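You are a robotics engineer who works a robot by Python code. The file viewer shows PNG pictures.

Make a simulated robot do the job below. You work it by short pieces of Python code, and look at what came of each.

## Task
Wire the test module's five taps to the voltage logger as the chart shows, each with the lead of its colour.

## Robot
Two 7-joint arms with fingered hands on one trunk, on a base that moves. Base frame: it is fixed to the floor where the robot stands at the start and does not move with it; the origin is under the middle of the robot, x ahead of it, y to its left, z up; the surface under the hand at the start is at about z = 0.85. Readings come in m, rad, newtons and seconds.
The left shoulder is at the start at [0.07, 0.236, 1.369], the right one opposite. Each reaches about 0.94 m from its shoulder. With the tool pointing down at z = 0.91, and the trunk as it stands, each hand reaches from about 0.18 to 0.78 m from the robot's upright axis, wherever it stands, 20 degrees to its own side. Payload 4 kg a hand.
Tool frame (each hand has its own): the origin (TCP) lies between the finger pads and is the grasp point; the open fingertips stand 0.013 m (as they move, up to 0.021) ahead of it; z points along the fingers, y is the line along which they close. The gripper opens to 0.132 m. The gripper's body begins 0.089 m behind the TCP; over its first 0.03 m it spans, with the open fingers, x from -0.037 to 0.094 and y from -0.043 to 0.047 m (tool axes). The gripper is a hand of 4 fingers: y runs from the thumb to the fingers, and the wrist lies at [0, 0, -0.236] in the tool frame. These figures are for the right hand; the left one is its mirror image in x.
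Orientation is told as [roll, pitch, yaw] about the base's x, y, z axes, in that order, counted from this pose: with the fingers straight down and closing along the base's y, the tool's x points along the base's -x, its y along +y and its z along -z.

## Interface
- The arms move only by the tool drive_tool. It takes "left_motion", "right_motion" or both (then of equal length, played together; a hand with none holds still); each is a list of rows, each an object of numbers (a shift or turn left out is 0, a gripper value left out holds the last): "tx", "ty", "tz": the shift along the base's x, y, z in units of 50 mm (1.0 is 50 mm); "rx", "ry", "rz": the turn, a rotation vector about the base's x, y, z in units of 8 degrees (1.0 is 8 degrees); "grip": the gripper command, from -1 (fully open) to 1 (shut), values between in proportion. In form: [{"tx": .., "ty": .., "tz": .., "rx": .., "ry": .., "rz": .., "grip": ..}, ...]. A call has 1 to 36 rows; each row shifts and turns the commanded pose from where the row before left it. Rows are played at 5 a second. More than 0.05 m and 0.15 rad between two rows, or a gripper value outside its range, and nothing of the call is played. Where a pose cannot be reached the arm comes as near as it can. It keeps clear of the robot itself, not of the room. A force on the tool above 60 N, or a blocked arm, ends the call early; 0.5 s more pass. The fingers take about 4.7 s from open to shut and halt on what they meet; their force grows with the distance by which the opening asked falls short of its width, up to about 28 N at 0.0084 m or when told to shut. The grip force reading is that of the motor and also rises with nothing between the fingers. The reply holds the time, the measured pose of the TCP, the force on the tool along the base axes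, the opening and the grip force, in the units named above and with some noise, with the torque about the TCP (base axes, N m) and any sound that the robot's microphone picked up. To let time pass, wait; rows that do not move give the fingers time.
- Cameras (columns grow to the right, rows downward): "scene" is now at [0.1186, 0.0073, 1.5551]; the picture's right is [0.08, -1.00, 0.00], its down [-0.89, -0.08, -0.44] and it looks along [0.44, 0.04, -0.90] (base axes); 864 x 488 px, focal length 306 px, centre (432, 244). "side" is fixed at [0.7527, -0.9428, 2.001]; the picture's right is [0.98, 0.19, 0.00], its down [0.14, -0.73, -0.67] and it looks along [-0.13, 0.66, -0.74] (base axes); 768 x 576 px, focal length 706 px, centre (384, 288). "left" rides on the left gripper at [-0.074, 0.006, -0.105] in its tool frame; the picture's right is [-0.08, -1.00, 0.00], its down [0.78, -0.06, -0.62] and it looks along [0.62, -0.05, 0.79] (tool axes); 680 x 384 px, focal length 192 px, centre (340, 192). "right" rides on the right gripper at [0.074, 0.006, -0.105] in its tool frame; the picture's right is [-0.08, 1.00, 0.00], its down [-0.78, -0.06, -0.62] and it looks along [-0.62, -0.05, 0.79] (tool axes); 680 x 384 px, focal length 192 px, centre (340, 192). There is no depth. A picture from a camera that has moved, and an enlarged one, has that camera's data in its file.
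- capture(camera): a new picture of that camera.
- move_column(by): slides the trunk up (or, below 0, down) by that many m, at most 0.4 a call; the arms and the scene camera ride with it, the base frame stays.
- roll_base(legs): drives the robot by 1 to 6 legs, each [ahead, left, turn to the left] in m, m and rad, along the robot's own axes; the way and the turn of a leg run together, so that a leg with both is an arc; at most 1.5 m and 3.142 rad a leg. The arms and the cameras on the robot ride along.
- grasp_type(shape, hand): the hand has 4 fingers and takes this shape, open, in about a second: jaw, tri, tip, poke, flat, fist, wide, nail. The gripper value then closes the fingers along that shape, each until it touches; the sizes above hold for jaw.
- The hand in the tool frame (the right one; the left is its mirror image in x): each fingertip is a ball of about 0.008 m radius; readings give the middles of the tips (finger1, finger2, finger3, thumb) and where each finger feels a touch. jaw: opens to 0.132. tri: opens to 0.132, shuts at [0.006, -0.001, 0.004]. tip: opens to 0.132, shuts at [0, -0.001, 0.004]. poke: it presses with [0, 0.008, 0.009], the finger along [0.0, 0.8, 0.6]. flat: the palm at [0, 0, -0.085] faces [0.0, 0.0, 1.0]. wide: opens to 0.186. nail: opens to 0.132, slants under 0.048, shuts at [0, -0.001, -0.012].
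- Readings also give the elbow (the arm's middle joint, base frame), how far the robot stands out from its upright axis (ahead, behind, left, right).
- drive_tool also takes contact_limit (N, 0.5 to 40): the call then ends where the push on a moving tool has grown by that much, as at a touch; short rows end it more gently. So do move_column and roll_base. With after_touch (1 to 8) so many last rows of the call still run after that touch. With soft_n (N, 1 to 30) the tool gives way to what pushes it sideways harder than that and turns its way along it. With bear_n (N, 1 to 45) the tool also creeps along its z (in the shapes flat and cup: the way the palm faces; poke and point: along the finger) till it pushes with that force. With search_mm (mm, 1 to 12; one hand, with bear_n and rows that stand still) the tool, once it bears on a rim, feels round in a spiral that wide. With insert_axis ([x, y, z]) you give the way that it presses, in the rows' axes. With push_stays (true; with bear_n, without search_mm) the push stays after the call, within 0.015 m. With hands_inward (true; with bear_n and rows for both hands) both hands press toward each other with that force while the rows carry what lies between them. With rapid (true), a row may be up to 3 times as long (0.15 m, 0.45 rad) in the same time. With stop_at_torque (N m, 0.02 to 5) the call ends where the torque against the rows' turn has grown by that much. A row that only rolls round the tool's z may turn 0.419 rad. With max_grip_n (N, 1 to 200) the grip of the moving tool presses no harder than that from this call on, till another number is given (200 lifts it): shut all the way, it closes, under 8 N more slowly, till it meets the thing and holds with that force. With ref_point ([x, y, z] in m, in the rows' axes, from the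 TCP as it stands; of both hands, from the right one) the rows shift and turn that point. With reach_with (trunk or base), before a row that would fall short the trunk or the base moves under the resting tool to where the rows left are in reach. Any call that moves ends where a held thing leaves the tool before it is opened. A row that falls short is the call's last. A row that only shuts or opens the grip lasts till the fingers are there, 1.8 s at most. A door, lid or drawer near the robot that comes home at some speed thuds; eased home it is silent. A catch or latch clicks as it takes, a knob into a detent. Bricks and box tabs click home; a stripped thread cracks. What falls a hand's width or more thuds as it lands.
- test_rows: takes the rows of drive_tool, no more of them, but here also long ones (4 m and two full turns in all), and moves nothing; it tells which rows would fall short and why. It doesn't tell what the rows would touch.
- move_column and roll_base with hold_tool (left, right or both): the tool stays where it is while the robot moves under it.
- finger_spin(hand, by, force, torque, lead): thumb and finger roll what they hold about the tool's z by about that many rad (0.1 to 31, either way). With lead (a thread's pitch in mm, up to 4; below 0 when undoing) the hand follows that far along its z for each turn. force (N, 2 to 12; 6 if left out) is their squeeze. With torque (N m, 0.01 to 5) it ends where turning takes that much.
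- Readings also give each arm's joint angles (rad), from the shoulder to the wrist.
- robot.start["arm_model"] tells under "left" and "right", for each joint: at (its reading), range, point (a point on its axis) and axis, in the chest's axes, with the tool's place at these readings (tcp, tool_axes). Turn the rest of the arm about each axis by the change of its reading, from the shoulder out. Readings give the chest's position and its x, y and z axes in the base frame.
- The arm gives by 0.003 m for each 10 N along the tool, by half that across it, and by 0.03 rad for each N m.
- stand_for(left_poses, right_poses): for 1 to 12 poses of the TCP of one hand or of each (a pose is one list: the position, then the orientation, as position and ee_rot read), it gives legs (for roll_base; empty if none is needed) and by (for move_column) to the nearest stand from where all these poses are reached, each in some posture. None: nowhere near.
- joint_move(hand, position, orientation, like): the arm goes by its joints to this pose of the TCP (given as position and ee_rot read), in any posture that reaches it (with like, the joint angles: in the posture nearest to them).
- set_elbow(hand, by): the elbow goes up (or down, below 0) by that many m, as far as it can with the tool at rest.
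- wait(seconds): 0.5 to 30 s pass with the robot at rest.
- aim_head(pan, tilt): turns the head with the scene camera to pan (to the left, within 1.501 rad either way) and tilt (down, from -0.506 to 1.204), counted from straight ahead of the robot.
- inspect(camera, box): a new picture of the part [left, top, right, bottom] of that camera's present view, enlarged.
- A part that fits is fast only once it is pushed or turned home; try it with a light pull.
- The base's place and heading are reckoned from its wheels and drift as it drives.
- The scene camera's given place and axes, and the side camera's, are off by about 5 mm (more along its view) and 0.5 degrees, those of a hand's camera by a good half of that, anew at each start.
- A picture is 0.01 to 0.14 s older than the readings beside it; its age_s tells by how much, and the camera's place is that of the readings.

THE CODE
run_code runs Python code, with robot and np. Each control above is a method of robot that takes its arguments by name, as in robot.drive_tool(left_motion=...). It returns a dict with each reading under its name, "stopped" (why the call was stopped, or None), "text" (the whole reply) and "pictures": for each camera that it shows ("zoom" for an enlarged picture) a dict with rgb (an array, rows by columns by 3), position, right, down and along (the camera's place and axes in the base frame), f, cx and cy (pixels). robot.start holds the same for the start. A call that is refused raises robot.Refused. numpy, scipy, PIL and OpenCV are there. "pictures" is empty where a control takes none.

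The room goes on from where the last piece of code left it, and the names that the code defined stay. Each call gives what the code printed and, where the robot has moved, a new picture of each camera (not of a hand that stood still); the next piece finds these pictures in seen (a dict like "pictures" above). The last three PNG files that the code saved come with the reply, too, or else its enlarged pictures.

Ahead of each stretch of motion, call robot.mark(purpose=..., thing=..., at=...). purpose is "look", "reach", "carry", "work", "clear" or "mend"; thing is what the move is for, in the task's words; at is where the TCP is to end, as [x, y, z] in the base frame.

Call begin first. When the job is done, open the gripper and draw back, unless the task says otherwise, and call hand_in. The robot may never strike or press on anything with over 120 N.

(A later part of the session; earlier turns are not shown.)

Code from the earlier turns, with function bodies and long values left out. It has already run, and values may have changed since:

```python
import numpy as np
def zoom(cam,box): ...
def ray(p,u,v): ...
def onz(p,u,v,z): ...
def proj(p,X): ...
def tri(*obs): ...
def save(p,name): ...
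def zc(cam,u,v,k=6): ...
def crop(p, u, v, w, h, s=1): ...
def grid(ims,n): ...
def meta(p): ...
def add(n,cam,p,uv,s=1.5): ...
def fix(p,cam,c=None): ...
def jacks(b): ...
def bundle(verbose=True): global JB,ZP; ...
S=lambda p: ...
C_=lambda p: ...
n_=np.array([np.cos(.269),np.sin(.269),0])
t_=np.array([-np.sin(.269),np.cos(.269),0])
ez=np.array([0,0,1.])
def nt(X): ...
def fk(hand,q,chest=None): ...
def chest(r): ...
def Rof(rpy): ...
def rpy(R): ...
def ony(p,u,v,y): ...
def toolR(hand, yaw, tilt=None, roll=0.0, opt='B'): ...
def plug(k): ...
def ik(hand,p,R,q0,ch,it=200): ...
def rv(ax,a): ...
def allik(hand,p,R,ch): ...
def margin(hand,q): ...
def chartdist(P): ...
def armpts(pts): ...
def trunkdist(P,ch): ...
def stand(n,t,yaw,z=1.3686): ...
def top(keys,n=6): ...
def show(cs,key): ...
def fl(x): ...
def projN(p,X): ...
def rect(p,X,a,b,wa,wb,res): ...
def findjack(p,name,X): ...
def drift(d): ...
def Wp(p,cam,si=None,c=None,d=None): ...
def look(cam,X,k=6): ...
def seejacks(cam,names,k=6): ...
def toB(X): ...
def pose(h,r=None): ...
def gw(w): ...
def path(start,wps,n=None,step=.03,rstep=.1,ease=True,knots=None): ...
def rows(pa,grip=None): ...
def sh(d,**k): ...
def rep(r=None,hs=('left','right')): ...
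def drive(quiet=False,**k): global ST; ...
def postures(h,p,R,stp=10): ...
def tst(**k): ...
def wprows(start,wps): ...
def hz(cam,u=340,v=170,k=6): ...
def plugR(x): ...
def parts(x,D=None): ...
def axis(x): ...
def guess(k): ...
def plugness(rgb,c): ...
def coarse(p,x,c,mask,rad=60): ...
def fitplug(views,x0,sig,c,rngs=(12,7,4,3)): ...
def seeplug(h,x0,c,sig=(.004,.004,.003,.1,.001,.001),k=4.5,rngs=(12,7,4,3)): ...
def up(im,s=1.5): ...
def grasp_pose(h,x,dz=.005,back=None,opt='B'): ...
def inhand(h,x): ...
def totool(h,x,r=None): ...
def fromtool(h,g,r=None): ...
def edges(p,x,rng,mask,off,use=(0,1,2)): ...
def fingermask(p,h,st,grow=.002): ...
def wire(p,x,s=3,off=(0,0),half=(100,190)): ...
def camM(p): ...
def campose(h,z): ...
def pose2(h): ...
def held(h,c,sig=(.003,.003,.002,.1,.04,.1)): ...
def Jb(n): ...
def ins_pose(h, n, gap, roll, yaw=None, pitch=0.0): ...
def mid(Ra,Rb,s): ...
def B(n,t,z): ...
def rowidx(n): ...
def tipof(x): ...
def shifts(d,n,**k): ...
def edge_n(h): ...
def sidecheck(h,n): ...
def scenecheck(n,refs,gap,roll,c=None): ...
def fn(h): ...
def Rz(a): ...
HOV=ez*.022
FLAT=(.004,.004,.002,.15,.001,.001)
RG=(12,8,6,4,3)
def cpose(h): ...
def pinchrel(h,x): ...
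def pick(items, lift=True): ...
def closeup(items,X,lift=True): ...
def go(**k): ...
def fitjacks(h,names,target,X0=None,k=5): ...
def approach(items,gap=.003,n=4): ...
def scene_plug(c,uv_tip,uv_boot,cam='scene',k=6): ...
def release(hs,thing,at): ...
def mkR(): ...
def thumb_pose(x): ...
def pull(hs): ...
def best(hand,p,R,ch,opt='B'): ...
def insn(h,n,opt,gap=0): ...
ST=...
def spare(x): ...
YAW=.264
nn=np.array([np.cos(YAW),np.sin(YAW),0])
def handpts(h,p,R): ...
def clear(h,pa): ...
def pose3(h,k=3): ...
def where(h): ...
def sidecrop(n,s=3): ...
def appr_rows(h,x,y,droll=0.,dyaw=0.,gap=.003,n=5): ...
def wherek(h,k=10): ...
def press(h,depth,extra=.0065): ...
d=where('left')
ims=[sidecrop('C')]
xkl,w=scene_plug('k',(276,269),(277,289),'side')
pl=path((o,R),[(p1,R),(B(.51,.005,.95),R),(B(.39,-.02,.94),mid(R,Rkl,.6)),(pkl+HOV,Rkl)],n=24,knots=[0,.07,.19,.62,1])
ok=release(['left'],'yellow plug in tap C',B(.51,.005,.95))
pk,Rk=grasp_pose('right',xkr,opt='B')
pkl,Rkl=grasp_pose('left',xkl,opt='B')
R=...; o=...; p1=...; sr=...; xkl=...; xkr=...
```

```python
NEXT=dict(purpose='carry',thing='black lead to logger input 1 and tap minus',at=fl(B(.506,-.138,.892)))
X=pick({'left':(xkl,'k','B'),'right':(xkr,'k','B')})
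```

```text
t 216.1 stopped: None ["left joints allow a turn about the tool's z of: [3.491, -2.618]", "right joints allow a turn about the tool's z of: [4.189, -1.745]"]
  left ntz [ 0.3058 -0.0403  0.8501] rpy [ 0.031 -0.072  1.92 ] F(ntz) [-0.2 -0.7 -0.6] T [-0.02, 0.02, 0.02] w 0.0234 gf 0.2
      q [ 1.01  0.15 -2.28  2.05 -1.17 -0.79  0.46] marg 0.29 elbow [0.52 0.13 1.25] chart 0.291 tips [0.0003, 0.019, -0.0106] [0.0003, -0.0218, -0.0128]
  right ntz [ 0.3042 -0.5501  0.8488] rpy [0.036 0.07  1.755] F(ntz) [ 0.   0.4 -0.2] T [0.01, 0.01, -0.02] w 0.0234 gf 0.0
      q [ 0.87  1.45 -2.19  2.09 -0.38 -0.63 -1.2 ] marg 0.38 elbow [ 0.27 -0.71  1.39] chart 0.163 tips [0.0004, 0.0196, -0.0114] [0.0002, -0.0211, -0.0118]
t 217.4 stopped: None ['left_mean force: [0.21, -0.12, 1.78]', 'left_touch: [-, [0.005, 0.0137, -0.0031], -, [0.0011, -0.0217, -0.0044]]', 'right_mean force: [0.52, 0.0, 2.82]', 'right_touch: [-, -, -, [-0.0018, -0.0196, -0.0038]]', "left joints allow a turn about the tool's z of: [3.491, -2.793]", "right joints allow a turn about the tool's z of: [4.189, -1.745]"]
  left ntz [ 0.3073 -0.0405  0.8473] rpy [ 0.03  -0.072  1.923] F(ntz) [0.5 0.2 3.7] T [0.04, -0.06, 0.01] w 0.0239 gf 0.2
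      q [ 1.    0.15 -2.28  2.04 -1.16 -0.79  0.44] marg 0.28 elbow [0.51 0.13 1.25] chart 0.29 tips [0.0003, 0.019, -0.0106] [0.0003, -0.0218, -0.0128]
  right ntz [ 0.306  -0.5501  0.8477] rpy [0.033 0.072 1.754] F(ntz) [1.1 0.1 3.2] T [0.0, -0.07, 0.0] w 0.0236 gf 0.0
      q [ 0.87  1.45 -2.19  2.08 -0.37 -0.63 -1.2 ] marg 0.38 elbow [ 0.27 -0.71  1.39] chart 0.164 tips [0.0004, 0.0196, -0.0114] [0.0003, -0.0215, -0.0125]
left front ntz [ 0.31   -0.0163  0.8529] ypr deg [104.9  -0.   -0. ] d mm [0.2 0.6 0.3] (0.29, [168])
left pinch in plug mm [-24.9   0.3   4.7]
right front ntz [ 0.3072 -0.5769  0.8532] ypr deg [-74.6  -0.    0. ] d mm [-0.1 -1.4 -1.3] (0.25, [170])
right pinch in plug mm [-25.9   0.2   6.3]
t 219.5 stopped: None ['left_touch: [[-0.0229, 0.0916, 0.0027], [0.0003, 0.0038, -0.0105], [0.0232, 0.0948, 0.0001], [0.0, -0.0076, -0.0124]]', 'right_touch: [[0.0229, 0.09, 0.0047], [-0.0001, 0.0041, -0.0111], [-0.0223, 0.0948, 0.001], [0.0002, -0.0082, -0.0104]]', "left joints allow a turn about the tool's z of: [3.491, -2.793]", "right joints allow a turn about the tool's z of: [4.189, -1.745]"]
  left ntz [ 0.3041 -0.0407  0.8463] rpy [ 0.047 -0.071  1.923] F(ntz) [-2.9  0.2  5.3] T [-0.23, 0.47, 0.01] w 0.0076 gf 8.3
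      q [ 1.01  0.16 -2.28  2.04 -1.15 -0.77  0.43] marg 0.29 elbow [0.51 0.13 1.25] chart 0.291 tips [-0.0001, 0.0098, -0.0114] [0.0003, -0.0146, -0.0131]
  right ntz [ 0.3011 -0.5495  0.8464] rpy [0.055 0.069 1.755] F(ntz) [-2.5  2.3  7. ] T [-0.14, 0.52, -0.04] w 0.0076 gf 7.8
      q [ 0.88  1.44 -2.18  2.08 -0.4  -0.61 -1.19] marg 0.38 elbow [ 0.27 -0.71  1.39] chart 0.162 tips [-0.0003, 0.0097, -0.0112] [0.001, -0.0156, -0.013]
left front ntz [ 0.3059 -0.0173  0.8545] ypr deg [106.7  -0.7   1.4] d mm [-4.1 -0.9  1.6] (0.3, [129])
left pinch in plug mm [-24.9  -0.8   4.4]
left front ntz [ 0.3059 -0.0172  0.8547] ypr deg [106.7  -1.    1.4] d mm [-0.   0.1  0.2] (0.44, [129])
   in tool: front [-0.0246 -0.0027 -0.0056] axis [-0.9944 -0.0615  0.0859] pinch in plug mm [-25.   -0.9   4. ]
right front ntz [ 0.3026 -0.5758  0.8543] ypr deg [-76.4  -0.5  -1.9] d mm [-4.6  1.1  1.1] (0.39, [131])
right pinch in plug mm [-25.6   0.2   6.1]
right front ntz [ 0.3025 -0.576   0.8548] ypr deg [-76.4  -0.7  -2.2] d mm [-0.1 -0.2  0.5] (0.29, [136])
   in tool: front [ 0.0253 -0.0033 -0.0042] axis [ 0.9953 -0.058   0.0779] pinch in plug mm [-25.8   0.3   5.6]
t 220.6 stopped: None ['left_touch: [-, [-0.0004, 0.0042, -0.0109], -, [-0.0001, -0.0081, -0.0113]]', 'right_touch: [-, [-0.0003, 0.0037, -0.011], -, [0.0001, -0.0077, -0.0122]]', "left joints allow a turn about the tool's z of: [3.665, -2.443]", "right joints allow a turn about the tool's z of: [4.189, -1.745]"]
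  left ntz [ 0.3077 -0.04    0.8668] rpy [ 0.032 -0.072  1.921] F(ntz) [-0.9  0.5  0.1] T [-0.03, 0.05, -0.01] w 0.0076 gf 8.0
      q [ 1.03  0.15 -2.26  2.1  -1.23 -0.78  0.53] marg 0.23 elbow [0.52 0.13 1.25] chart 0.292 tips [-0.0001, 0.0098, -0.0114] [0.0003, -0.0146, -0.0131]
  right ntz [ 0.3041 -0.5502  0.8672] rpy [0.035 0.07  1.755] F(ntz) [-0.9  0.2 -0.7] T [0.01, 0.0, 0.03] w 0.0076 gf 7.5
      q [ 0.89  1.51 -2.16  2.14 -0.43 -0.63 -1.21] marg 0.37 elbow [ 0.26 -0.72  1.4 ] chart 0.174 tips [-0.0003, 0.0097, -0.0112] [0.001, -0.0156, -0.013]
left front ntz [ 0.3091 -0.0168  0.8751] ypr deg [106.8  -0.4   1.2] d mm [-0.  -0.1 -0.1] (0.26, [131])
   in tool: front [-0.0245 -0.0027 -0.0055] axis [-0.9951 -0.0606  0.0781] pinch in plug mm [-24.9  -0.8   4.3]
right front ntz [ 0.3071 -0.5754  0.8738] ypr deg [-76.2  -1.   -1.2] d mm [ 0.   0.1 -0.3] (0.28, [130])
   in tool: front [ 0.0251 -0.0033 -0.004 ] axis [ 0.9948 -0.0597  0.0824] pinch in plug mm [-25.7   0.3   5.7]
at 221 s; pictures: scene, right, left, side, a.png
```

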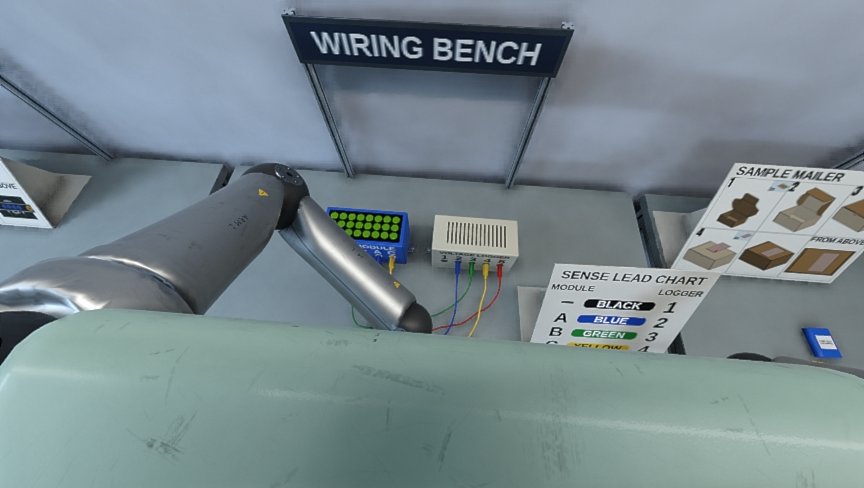

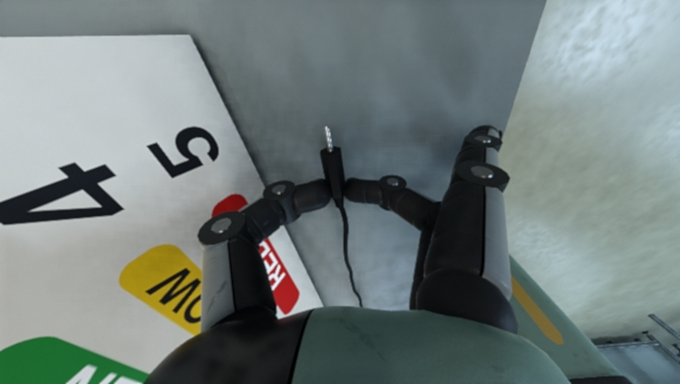

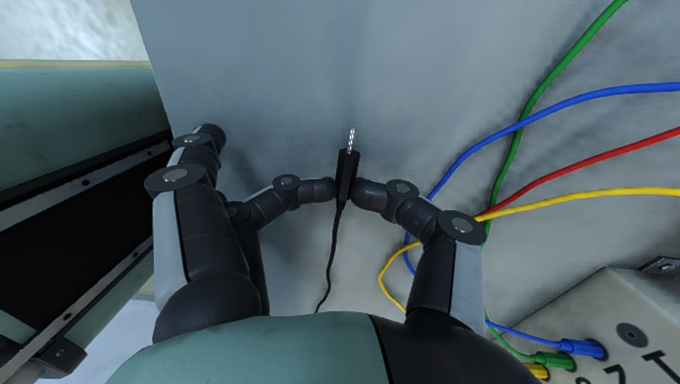

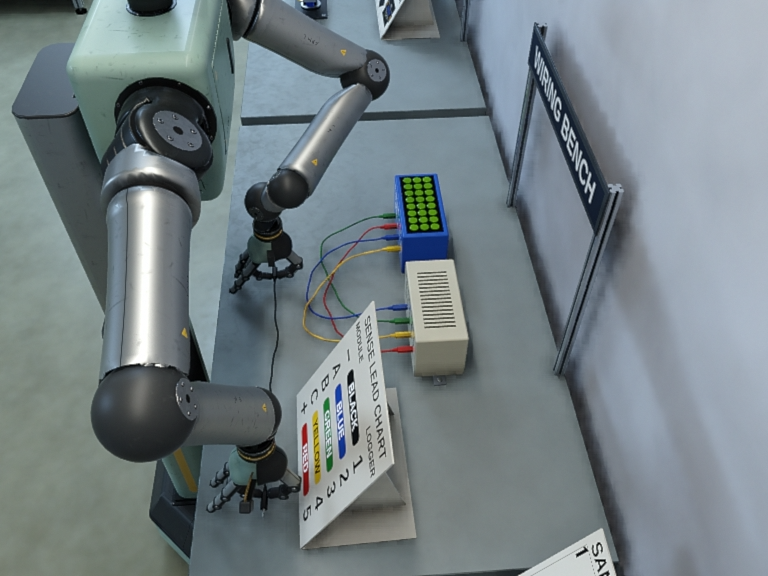

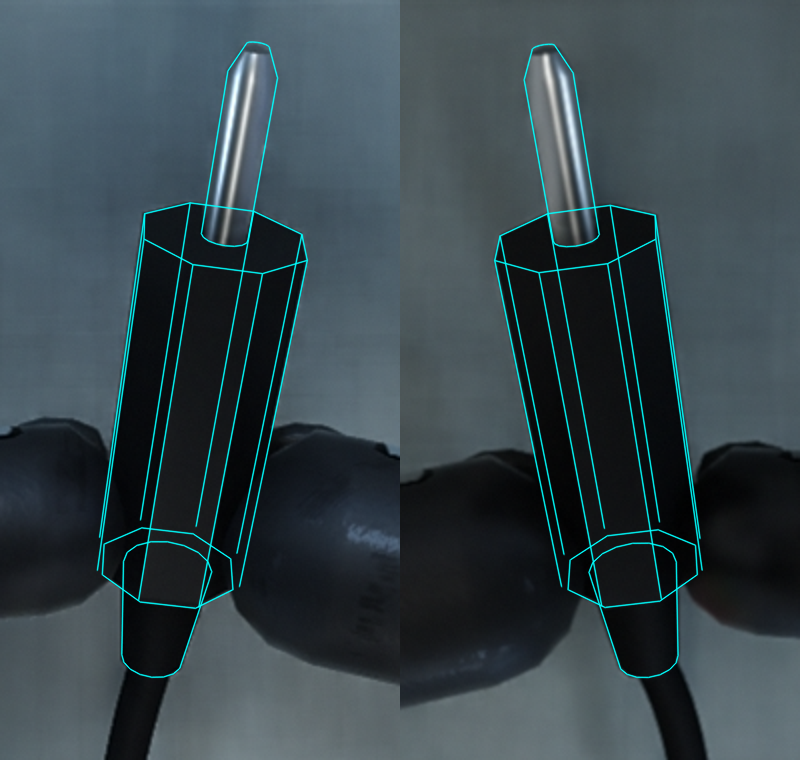

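```python
tl=ins_pose('left','-',.041,14,yaw=YAW+np.radians(1.3));tr=ins_pose('right','1',.043,17.5,yaw=YAW-np.radians(1.3))
sl=cpose('left');sr=cpose('right')
pr=path(sr,[(B(.298,-.43,.915),sr[1]),(B(.325,-.29,.95),mid(sr[1],tr[1],.15)),(B(.42,-.175,.97),mid(sr[1],tr[1],.6)),(B(.492,-.14,.935),mid(sr[1],tr[1],.93)),tr],n=30,knots=[0,.22,.42,.66,.87,1])
pl=path(sl,[(B(.325,.02,.925),mid(sl[1],tl[1],.12)),(B(.42,.125,.965),mid(sl[1],tl[1],.6)),(B(.495,.146,.93),mid(sl[1],tl[1],.93)),tl],n=30,knots=[0,.3,.66,.87,1])
print(clear('right',pr));dd=np.linalg.norm(pl[0]-pr[0],axis=1);print(np.round(dd,3));print(nt(tl[0]),nt(tr[0]))
print('left spare tips z',[round((tl[0]+tl[1]@np.array(q))[2],4) for q in([-.0236,.077,.004],[.0235,.079,.003])])
if clear('right',pr).min()>.017 and dd.max()<dd[0]+.001 and go(left_motion=rows(pl),right_motion=rows(pr)):
    xl,wl,_=held('left','k');yl,iml=fitjacks('left','-','-');xr,wr,_=held('right','k');yr,imr=fitjacks('right','1','1')
    for x,y in((xl,yl),(xr,yr)): print('plug yaw,pitch',x[3:],'tip',nt(tipof(x)),'d',nt(y[:3]-tipof(x)))
    save(grid([wl,wr],2),'a.png');save(grid([iml,imr],1),'b.png')
```

```text
[0.02  0.024 0.028 0.033 0.037 0.042 0.045 0.048 0.05  0.05  0.049 0.048
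 0.053 0.071 0.08  0.082 0.087 0.09  0.1   0.089 0.083 0.081 0.086 0.096
 0.107 0.107 0.109 0.111 0.113 0.115 0.117]
[0.509 0.503 0.496 0.488 0.478 0.468 0.456 0.444 0.431 0.415 0.397 0.379
 0.361 0.348 0.337 0.327 0.317 0.31  0.304 0.3   0.296 0.293 0.291 0.289
 0.287 0.286 0.284 0.284 0.283 0.283 0.282]
[0.5089 0.1449 0.8898] [ 0.506  -0.1376  0.8921]
left spare tips z [np.float64(0.8684), np.float64(0.866)]
t 227.6 stopped: None ['left_touch: [-, [-0.0001, 0.0047, -0.0108], -, [0.0, -0.0084, -0.0115]]', 'right_touch: [-, [0.0001, 0.0037, -0.0109], -, [0.0006, -0.0075, -0.0122]]', "left joints allow a turn about the tool's z of: [0.524, -5.585]", "right joints allow a turn about the tool's z of: [4.189, -1.92]"]
  left ntz [0.5079 0.1459 0.8877] rpy [-0.246 -0.055  0.362] F(ntz) [ 0.8 -0.5 -0.4] T [0.01, 0.01, 0.04] w 0.0075 gf 8.4
      q [ 1.23  1.16 -2.14  2.01 -0.56 -0.32 -2.44] marg 0.43 elbow [0.38 0.41 1.38] chart 0.538 tips [-0.0001, 0.0098, -0.0114] [0.0003, -0.0146, -0.0131]
  right ntz [ 0.5064 -0.1362  0.8914] rpy [ 0.301  0.099 -2.938] F(ntz) [ 0.3 -0.1 -0.9] T [0.02, 0.02, 0.01] w 0.0073 gf 8.5
      q [ 1.36 -0.25 -2.26  1.57 -1.25 -0.2  -1.17] marg 0.16 elbow [ 0.55 -0.26  1.36] chart 0.242 tips [-0.0003, 0.0097, -0.0112] [0.001, -0.0156, -0.013]
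left front ntz [0.5307 0.1456 0.8956] ypr deg [ 16.4  -0.1 -14.3] d mm [0.  0.2 0. ] (0.26, [130])
   in tool: front [-0.0245 -0.0026 -0.0056] axis [-0.9957 -0.0562  0.0736] pinch in plug mm [-24.9  -0.8   4.4]
left jack - ntz [0.5886 0.1438 0.898 ] yaw 0.2625 bias 0.45 res 0.07 [72]
right front ntz [ 0.5295 -0.1356  0.8967] ypr deg [ 13.4   0.8 -15.8] d mm [-0.1 -0.2 -0.5] (0.23, [128])
   in tool: front [ 0.025  -0.0032 -0.0035] axis [ 0.996  -0.0522  0.0723] pinch in plug mm [-25.6   0.3   6.5]
right jack 1 ntz [ 0.5856 -0.1366  0.8984] yaw 0.2671 bias 0.52 res 0.03 [72]
plug yaw,pitch [ 0.287  -0.0013 -0.2494] tip [0.5447 0.1459 0.8956] d [ 0.0438 -0.0021  0.0024]
plug yaw,pitch [ 0.2341  0.0132 -0.2761] tip [ 0.5435 -0.1361  0.8969] d [ 0.0421 -0.0004  0.0015]
at 228 s; pictures: scene, right, left, side, a.png, b.png
```

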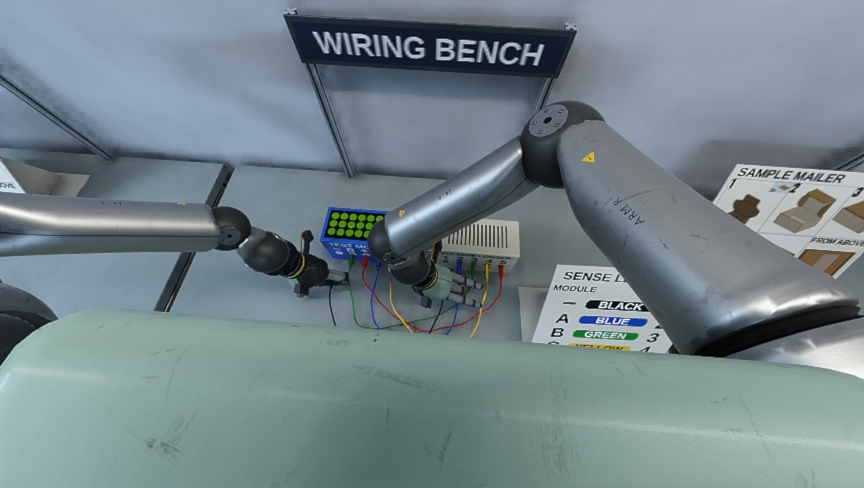

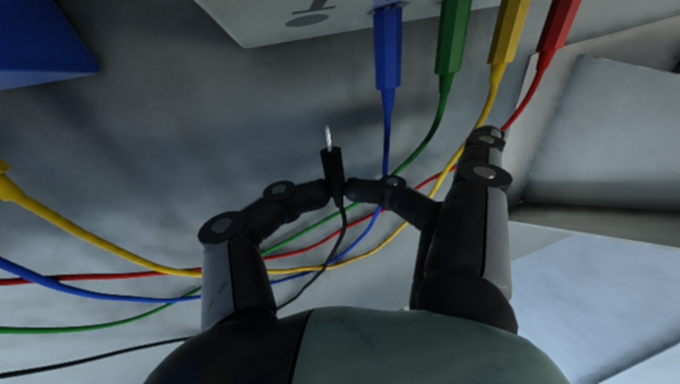

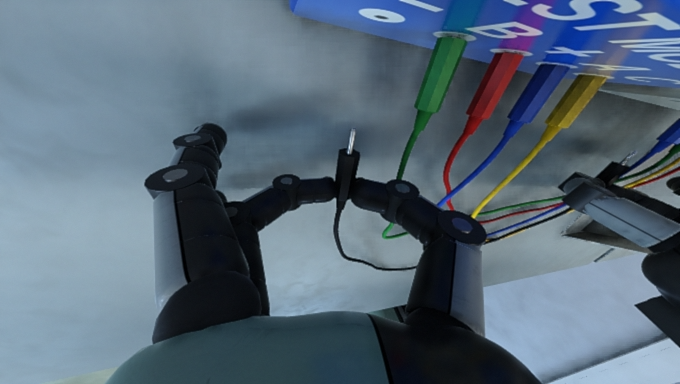

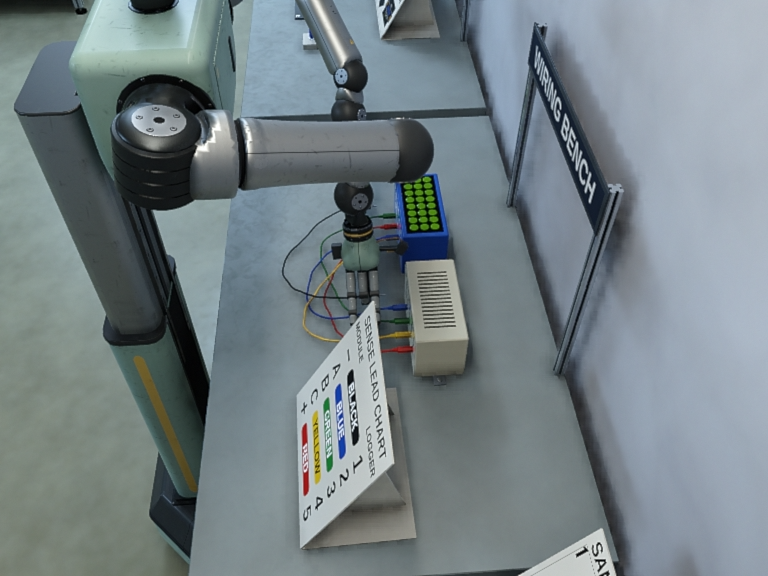

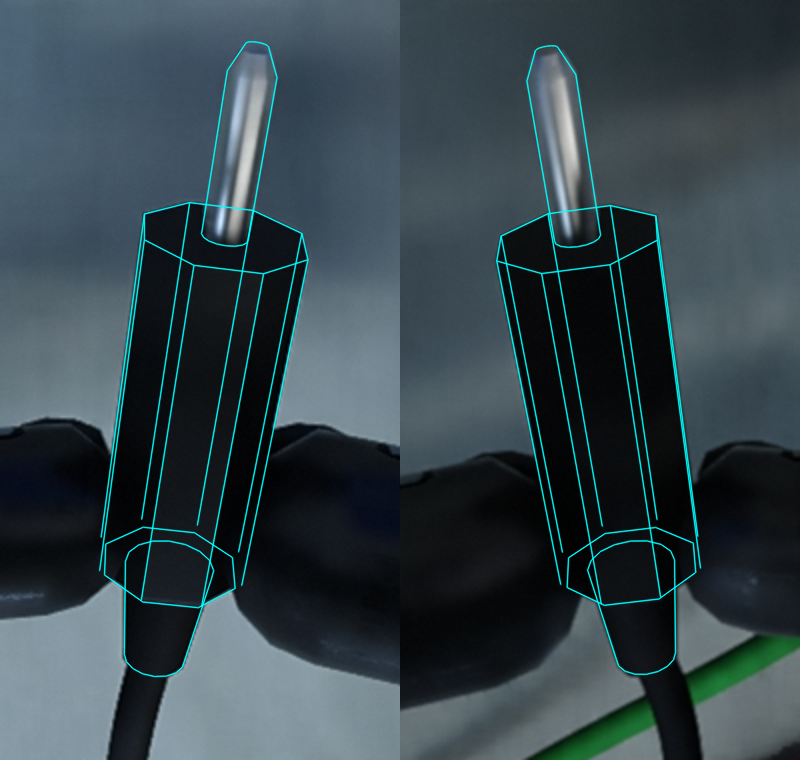

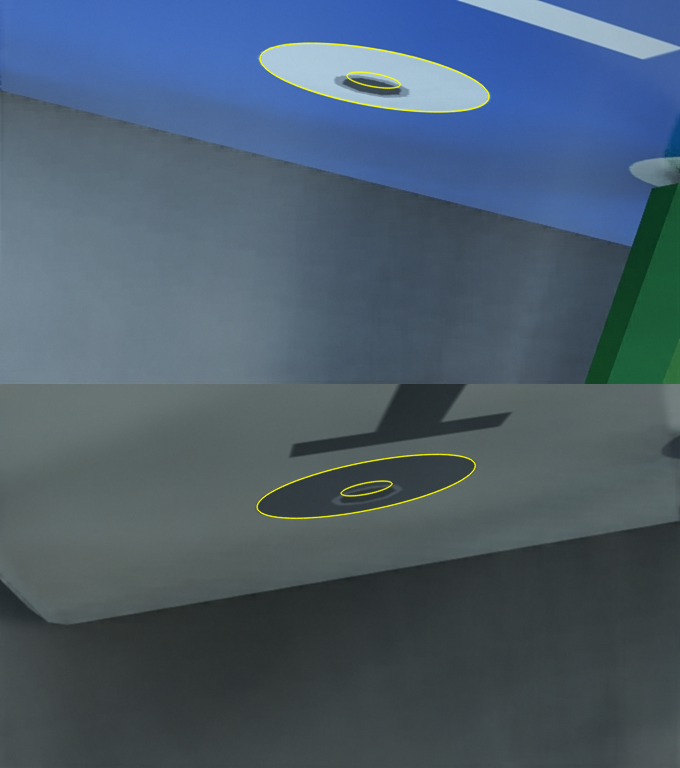

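```python
ok=go(left_motion=appr_rows('left',xl,yl,dyaw=1.3),right_motion=appr_rows('right',xr,yr,dyaw=-1.5));where('left');where('right')
save(grid([sidecrop('-'),sidecrop('1')],2),'a.png')
p=fix(robot.capture(camera='scene')['pictures']['scene'],'scene');save(zc('scene',*projN(p,yl[:3]),6)['rgb'],'b.png')
```

```text
t 229.1 stopped: None ['left_touch: [-, [-0.0001, 0.0039, -0.0112], -, [-0.0003, -0.0078, -0.0119]]', 'right_touch: [-, [0.0003, 0.0037, -0.0113], -, [-0.0001, -0.0084, -0.0124]]', "left joints allow a turn about the tool's z of: [0.698, -5.585]", "right joints allow a turn about the tool's z of: [4.363, -1.745]"]
  left ntz [0.5489 0.1444 0.891 ] rpy [-0.246 -0.055  0.362] F(ntz) [-0.2 -0.9  0.6] T [-0.02, -0.01, -0.01] w 0.0072 gf 8.4
      q [ 1.26  1.09 -2.09  1.93 -0.62 -0.26 -2.4 ] marg 0.47 elbow [0.4  0.4  1.38] chart 0.534 tips [-0.0001, 0.0098, -0.0114] [0.0003, -0.0146, -0.0131]
  right ntz [ 0.5449 -0.1379  0.8935] rpy [ 0.304  0.087 -2.929] F(ntz) [0.2 0.4 0.5] T [-0.03, 0.0, 0.0] w 0.0073 gf 8.2
      q [ 1.38 -0.23 -2.26  1.48 -1.23 -0.14 -1.3 ] marg 0.17 elbow [ 0.56 -0.26  1.37] chart 0.246 tips [-0.0003, 0.0097, -0.0112] [0.001, -0.0156, -0.013]
left pin tip from hole mouth (n,t,z) mm [-2.5  0.7  0.8] yaw err deg 1.4 pitch -0.2
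right pin tip from hole mouth (n,t,z) mm [-3.2  0.4  1.1] yaw err deg -1.3 pitch 0.1
at 229 s; pictures: scene, right, left, side, a.png, b.png
```

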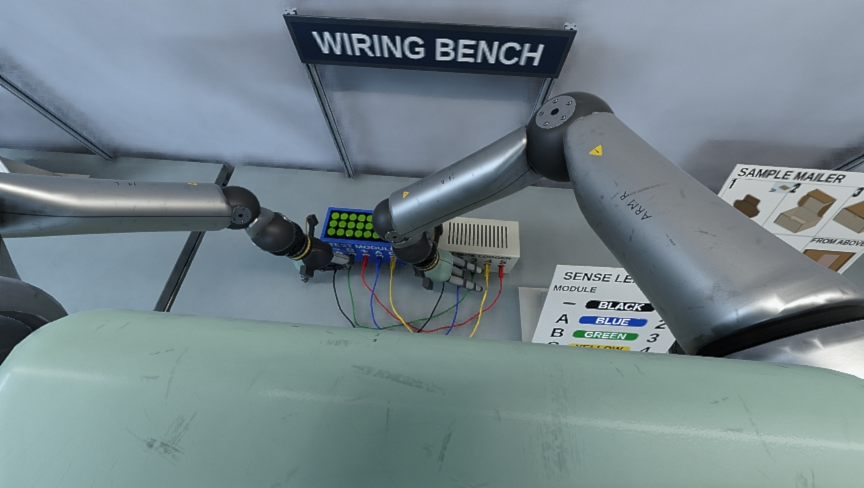

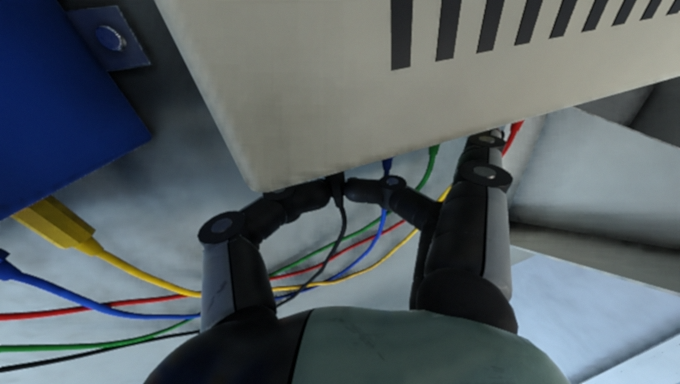

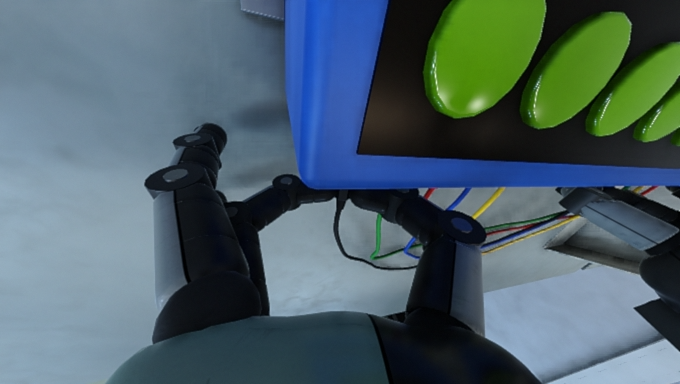

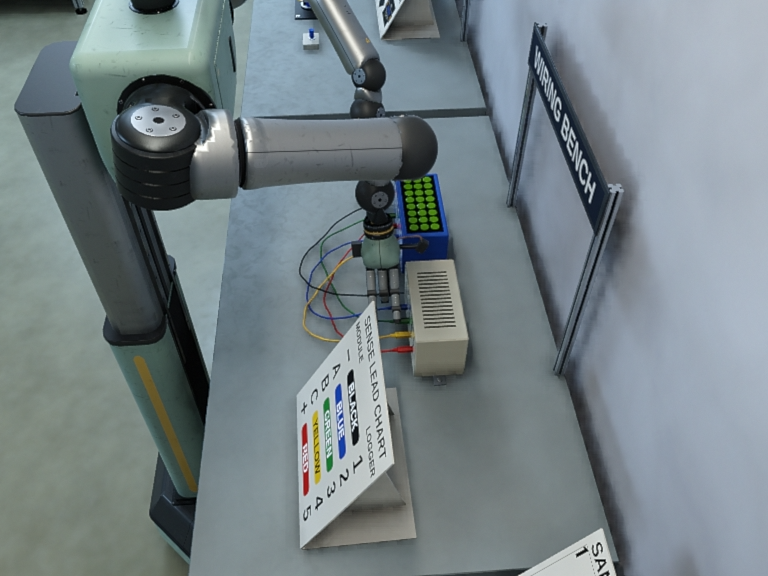

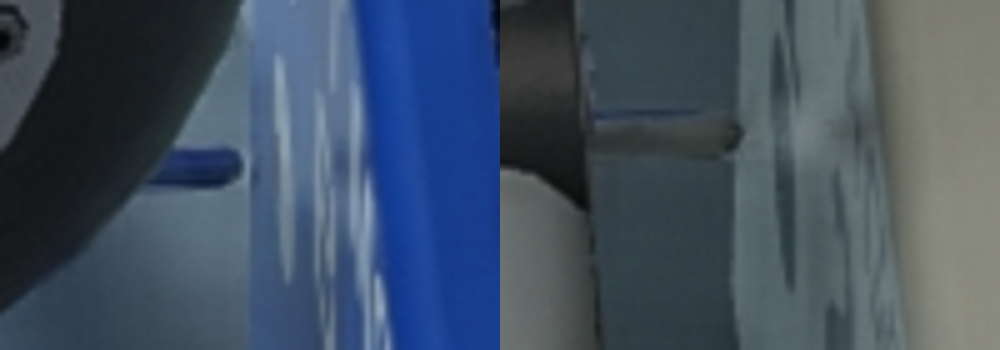

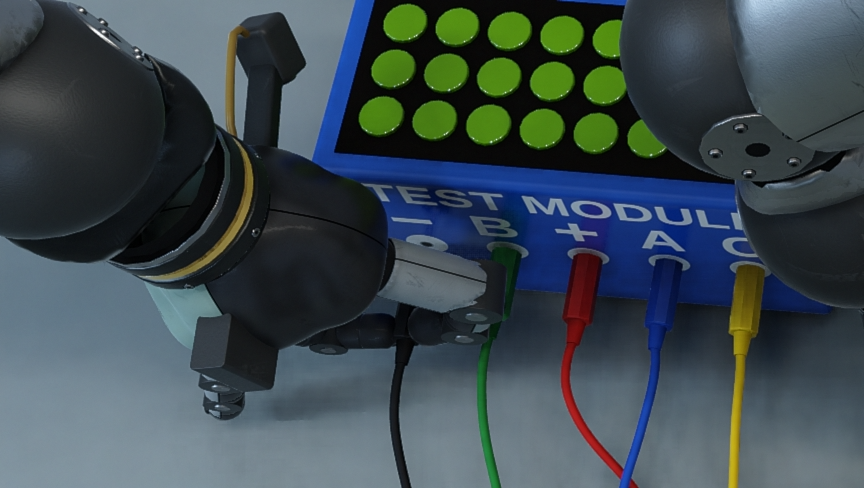

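```python
robot.mark(purpose='work',thing='black plugs into tap minus and logger input 1',at=fl(pose('right')[0]+nn*.017))
drive(left_motion=[sh(-ez*.0001+nn*.0004)]+[sh(nn*.00135)]*4,right_motion=[sh(-t_*.0006-ez*.0022+nn*.0005)]+[sh(nn*.0014)]*4,contact_limit=5.5);dl=where('left');dr=where('right')
ims=[sidecrop('-'),sidecrop('1')];save(grid(ims,2),'a.png')
```

```text
t 230.4 stopped: None ['left_touch: [-, [0.0001, 0.0041, -0.0112], -, [-0.0001, -0.0083, -0.0122]]', 'right_touch: [-, [0.0005, 0.0044, -0.0107], -, [-0.0001, -0.0081, -0.0126]]', "left joints allow a turn about the tool's z of: [0.698, -5.585]", "right joints allow a turn about the tool's z of: [4.363, -1.745]"]
  left ntz [0.5544 0.1437 0.8919] rpy [-0.246 -0.055  0.362] F(ntz) [-0.6  0.3 -0.2] T [-0.01, 0.0, 0.02] w 0.0071 gf 8.1
      q [ 1.29  1.08 -2.12  1.92 -0.61 -0.24 -2.39] marg 0.44 elbow [0.41 0.4  1.38] chart 0.534 tips [-0.0001, 0.0098, -0.0114] [0.0003, -0.0146, -0.0131]
  right ntz [ 0.5505 -0.1385  0.8918] rpy [ 0.304  0.082 -2.93 ] F(ntz) [-1.8  0.3 -0.7] T [-0.01, -0.02, -0.01] w 0.0073 gf 7.8
      q [ 1.35 -0.2  -2.22  1.45 -1.27 -0.17 -1.34] marg 0.2 elbow [ 0.56 -0.27  1.36] chart 0.237 tips [-0.0003, 0.0097, -0.0112] [0.001, -0.0156, -0.013]
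left pin tip from hole mouth (n,t,z) mm [3.4 0.2 0.7] yaw err deg 1.4 pitch -0.1
right pin tip from hole mouth (n,t,z) mm [ 2.9 -0.6 -1.2] yaw err deg -1.4 pitch -0.1
at 230 s; pictures: scene, right, left, side, a.png
```

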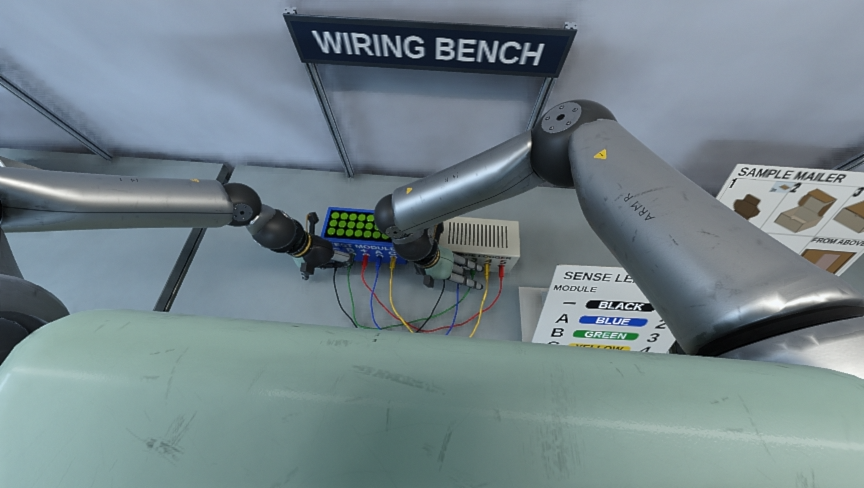

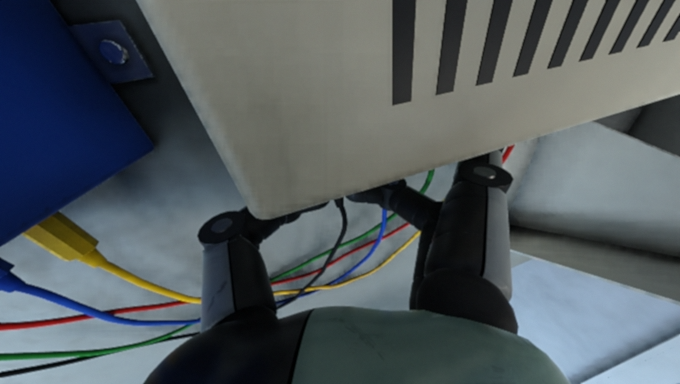

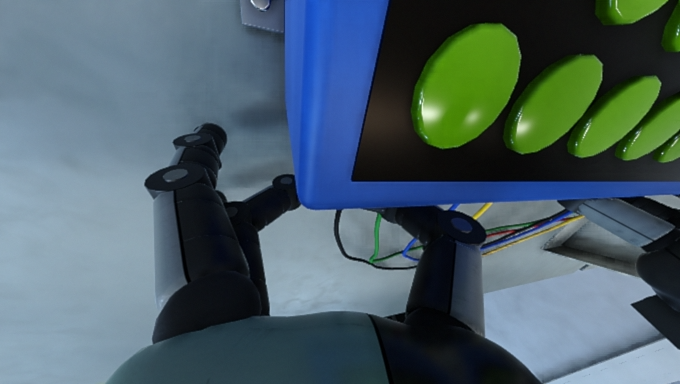

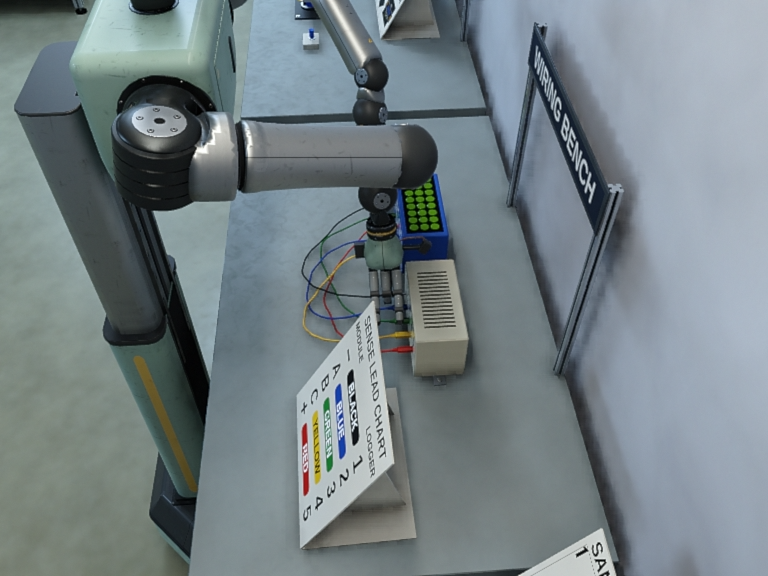

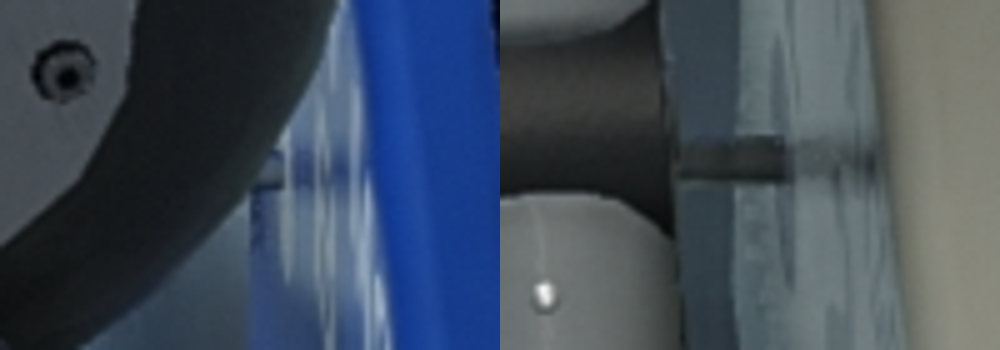

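```python
sL=press('left',.003,.0068);print('snap L',sL)
sR=press('right',.0028,.0076);print('snap R',sR)
ims=[sidecrop('-'),sidecrop('1')];save(grid(ims,2),'a.png')
p=fix(robot.capture(camera='scene')['pictures']['scene'],'scene');save(zc('scene',*projN(p,yl[:3]),6)['rgb'],'b.png')
```

```text
t 232.6 stopped: None ['left_mean force: [-10.77, -2.84, 0.23]', 'left_touch: [-, [-0.0002, 0.0048, -0.011], -, [-0.0003, -0.0075, -0.0112]]', 'right_mean force: [-0.11, 0.14, -0.81]', 'right_touch: [-, [-0.0001, 0.0035, -0.0108], -, [-0.0002, -0.0082, -0.0118]]', "left joints allow a turn about the tool's z of: [0.698, -5.585]", 'heard: snap']
  left ntz [0.5665 0.1443 0.8914] rpy [-0.245 -0.052  0.358] F(ntz) [-10.3   0.2  -0.2] T [0.02, -0.11, -0.03] w 0.0067 gf 13.6
      q [ 1.29  1.05 -2.11  1.87 -0.63 -0.21 -2.39] marg 0.46 elbow [0.42 0.39 1.38] chart 0.535 tips [-0.0001, 0.0098, -0.0114] [0.0004, -0.0135, -0.0124]
left pin tip from hole mouth (n,t,z) mm [16.1 -0.1  0.8] yaw err deg 1.2 pitch -0.4
snap L True
t 234.8 stopped: None ['left_mean force: [-10.11, -2.45, -0.17]', 'left_touch: [-, [0.0001, 0.0053, -0.0112], -, [-0.0004, -0.0082, -0.0117]]', 'right_mean force: [-11.44, -3.04, -0.29]', 'right_touch: [[0.0319, 0.0533, -0.0511], [0.0005, 0.0053, -0.0111], -, [0.0004, -0.0068, -0.0121]]', "right joints allow a turn about the tool's z of: [4.538, -1.745]", 'heard: snap']
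  right ntz [ 0.563  -0.1384  0.8918] rpy [ 0.302  0.083 -2.927] F(ntz) [-10.7  -0.5   0.2] T [0.05, -0.14, 0.01] w 0.007 gf 14.3
      q [ 1.36 -0.2  -2.22  1.4  -1.25 -0.15 -1.39] marg 0.2 elbow [ 0.55 -0.27  1.36] chart 0.238 tips [-0.0003, 0.0097, -0.0112] [0.0004, -0.0144, -0.0143]
right pin tip from hole mouth (n,t,z) mm [15.4 -0.  -1.4] yaw err deg -1.2 pitch -0.1
snap R True
at 235 s; pictures: scene, right, left, side, a.png, b.png
```

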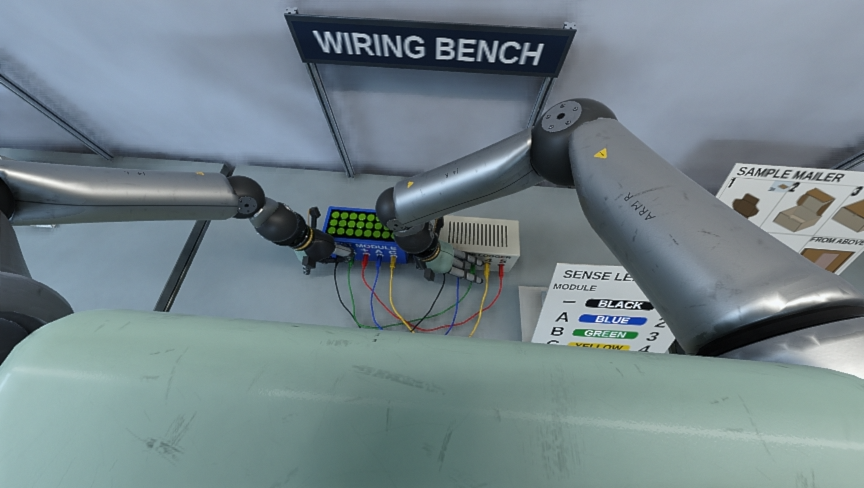

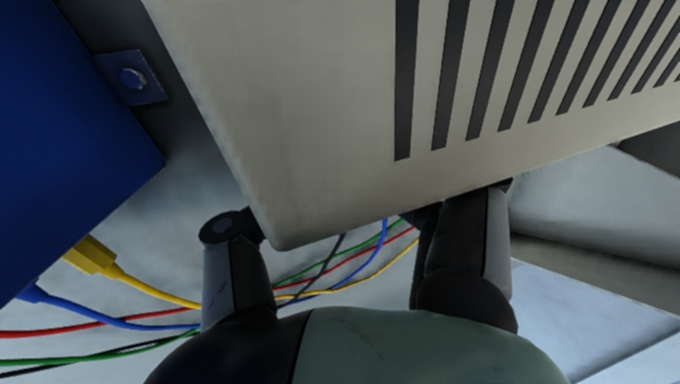

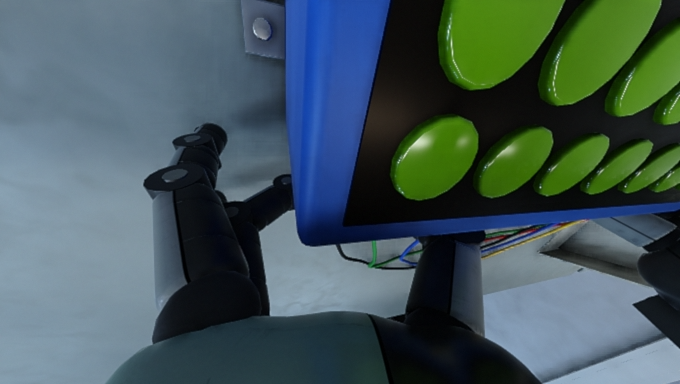

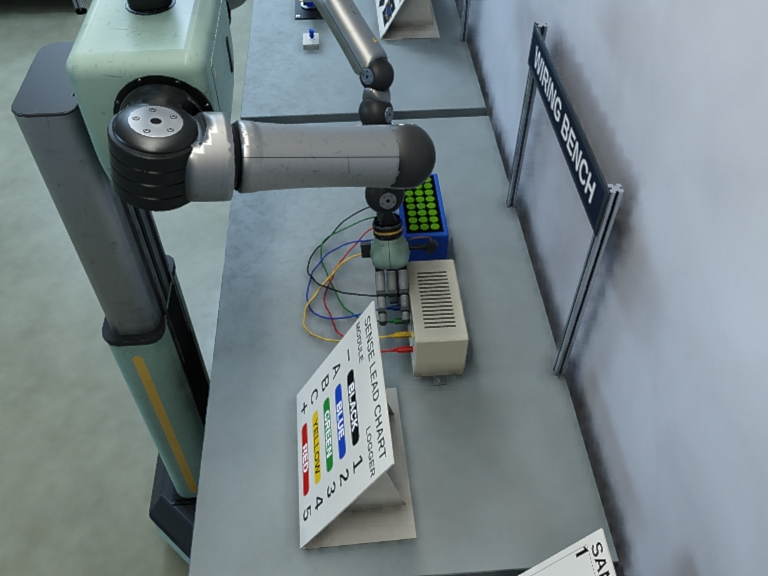

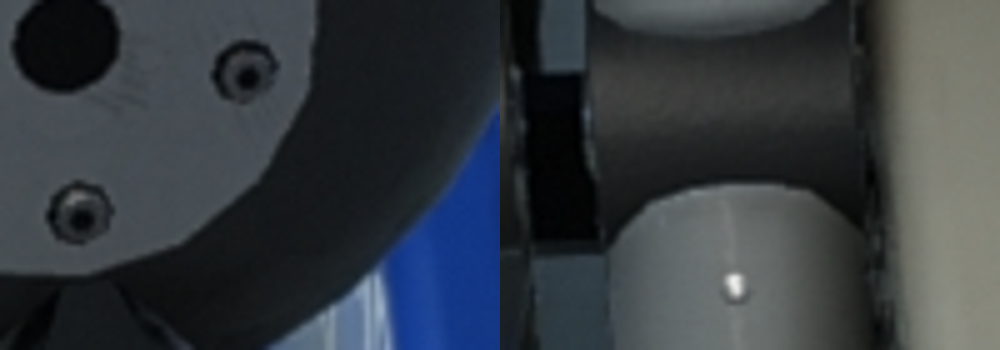

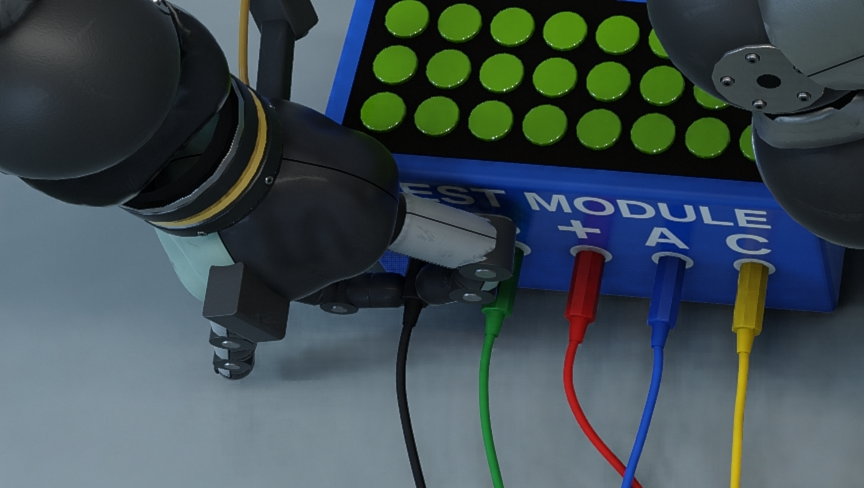

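```python
drive(left_motion=[sh(-nn*.0087/3)]*3+[{},{}],right_motion=[sh(-nn*.0093/3)]*3+[{},{}]);where('left');where('right')
```

```text
t 235.9 stopped: None ['left_mean force: [0.35, 0.27, -0.42]', 'left_touch: [-, [-0.0001, 0.0046, -0.0106], -, [-0.0001, -0.0071, -0.0123]]', 'right_mean force: [0.92, 0.86, -0.42]', 'right_touch: [-, [-0.0001, 0.0048, -0.0111], -, [0.0002, -0.0081, -0.0115]]', "left joints allow a turn about the tool's z of: [0.698, -5.585]", "right joints allow a turn about the tool's z of: [4.363, -1.745]"]
  left ntz [0.5652 0.1446 0.8918] rpy [-0.246 -0.058  0.362] F(ntz) [ 2.1 -0.5 -0.8] T [-0.04, 0.03, -0.02] w 0.0061 gf 14.0
      q [ 1.29  1.06 -2.11  1.89 -0.62 -0.22 -2.39] marg 0.46 elbow [0.42 0.4  1.38] chart 0.535 tips [-0.0001, 0.0098, -0.0114] [0.0004, -0.0135, -0.0124]
  right ntz [ 0.5614 -0.1393  0.8931] rpy [ 0.304  0.088 -2.927] F(ntz) [ 2.5  0.7 -1.4] T [0.03, 0.05, 0.03] w 0.0066 gf 14.5
      q [ 1.36 -0.2  -2.22  1.43 -1.26 -0.16 -1.37] marg 0.2 elbow [ 0.56 -0.27  1.36] chart 0.239 tips [-0.0003, 0.0097, -0.0112] [0.0004, -0.0144, -0.0143]
left pin tip from hole mouth (n,t,z) mm [14.7  0.6  0.8] yaw err deg 1.4 pitch -0.0
right pin tip from hole mouth (n,t,z) mm [13.8 -1.2 -0.3] yaw err deg -1.3 pitch 0.1
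at 236 s; pictures: scene, side
```

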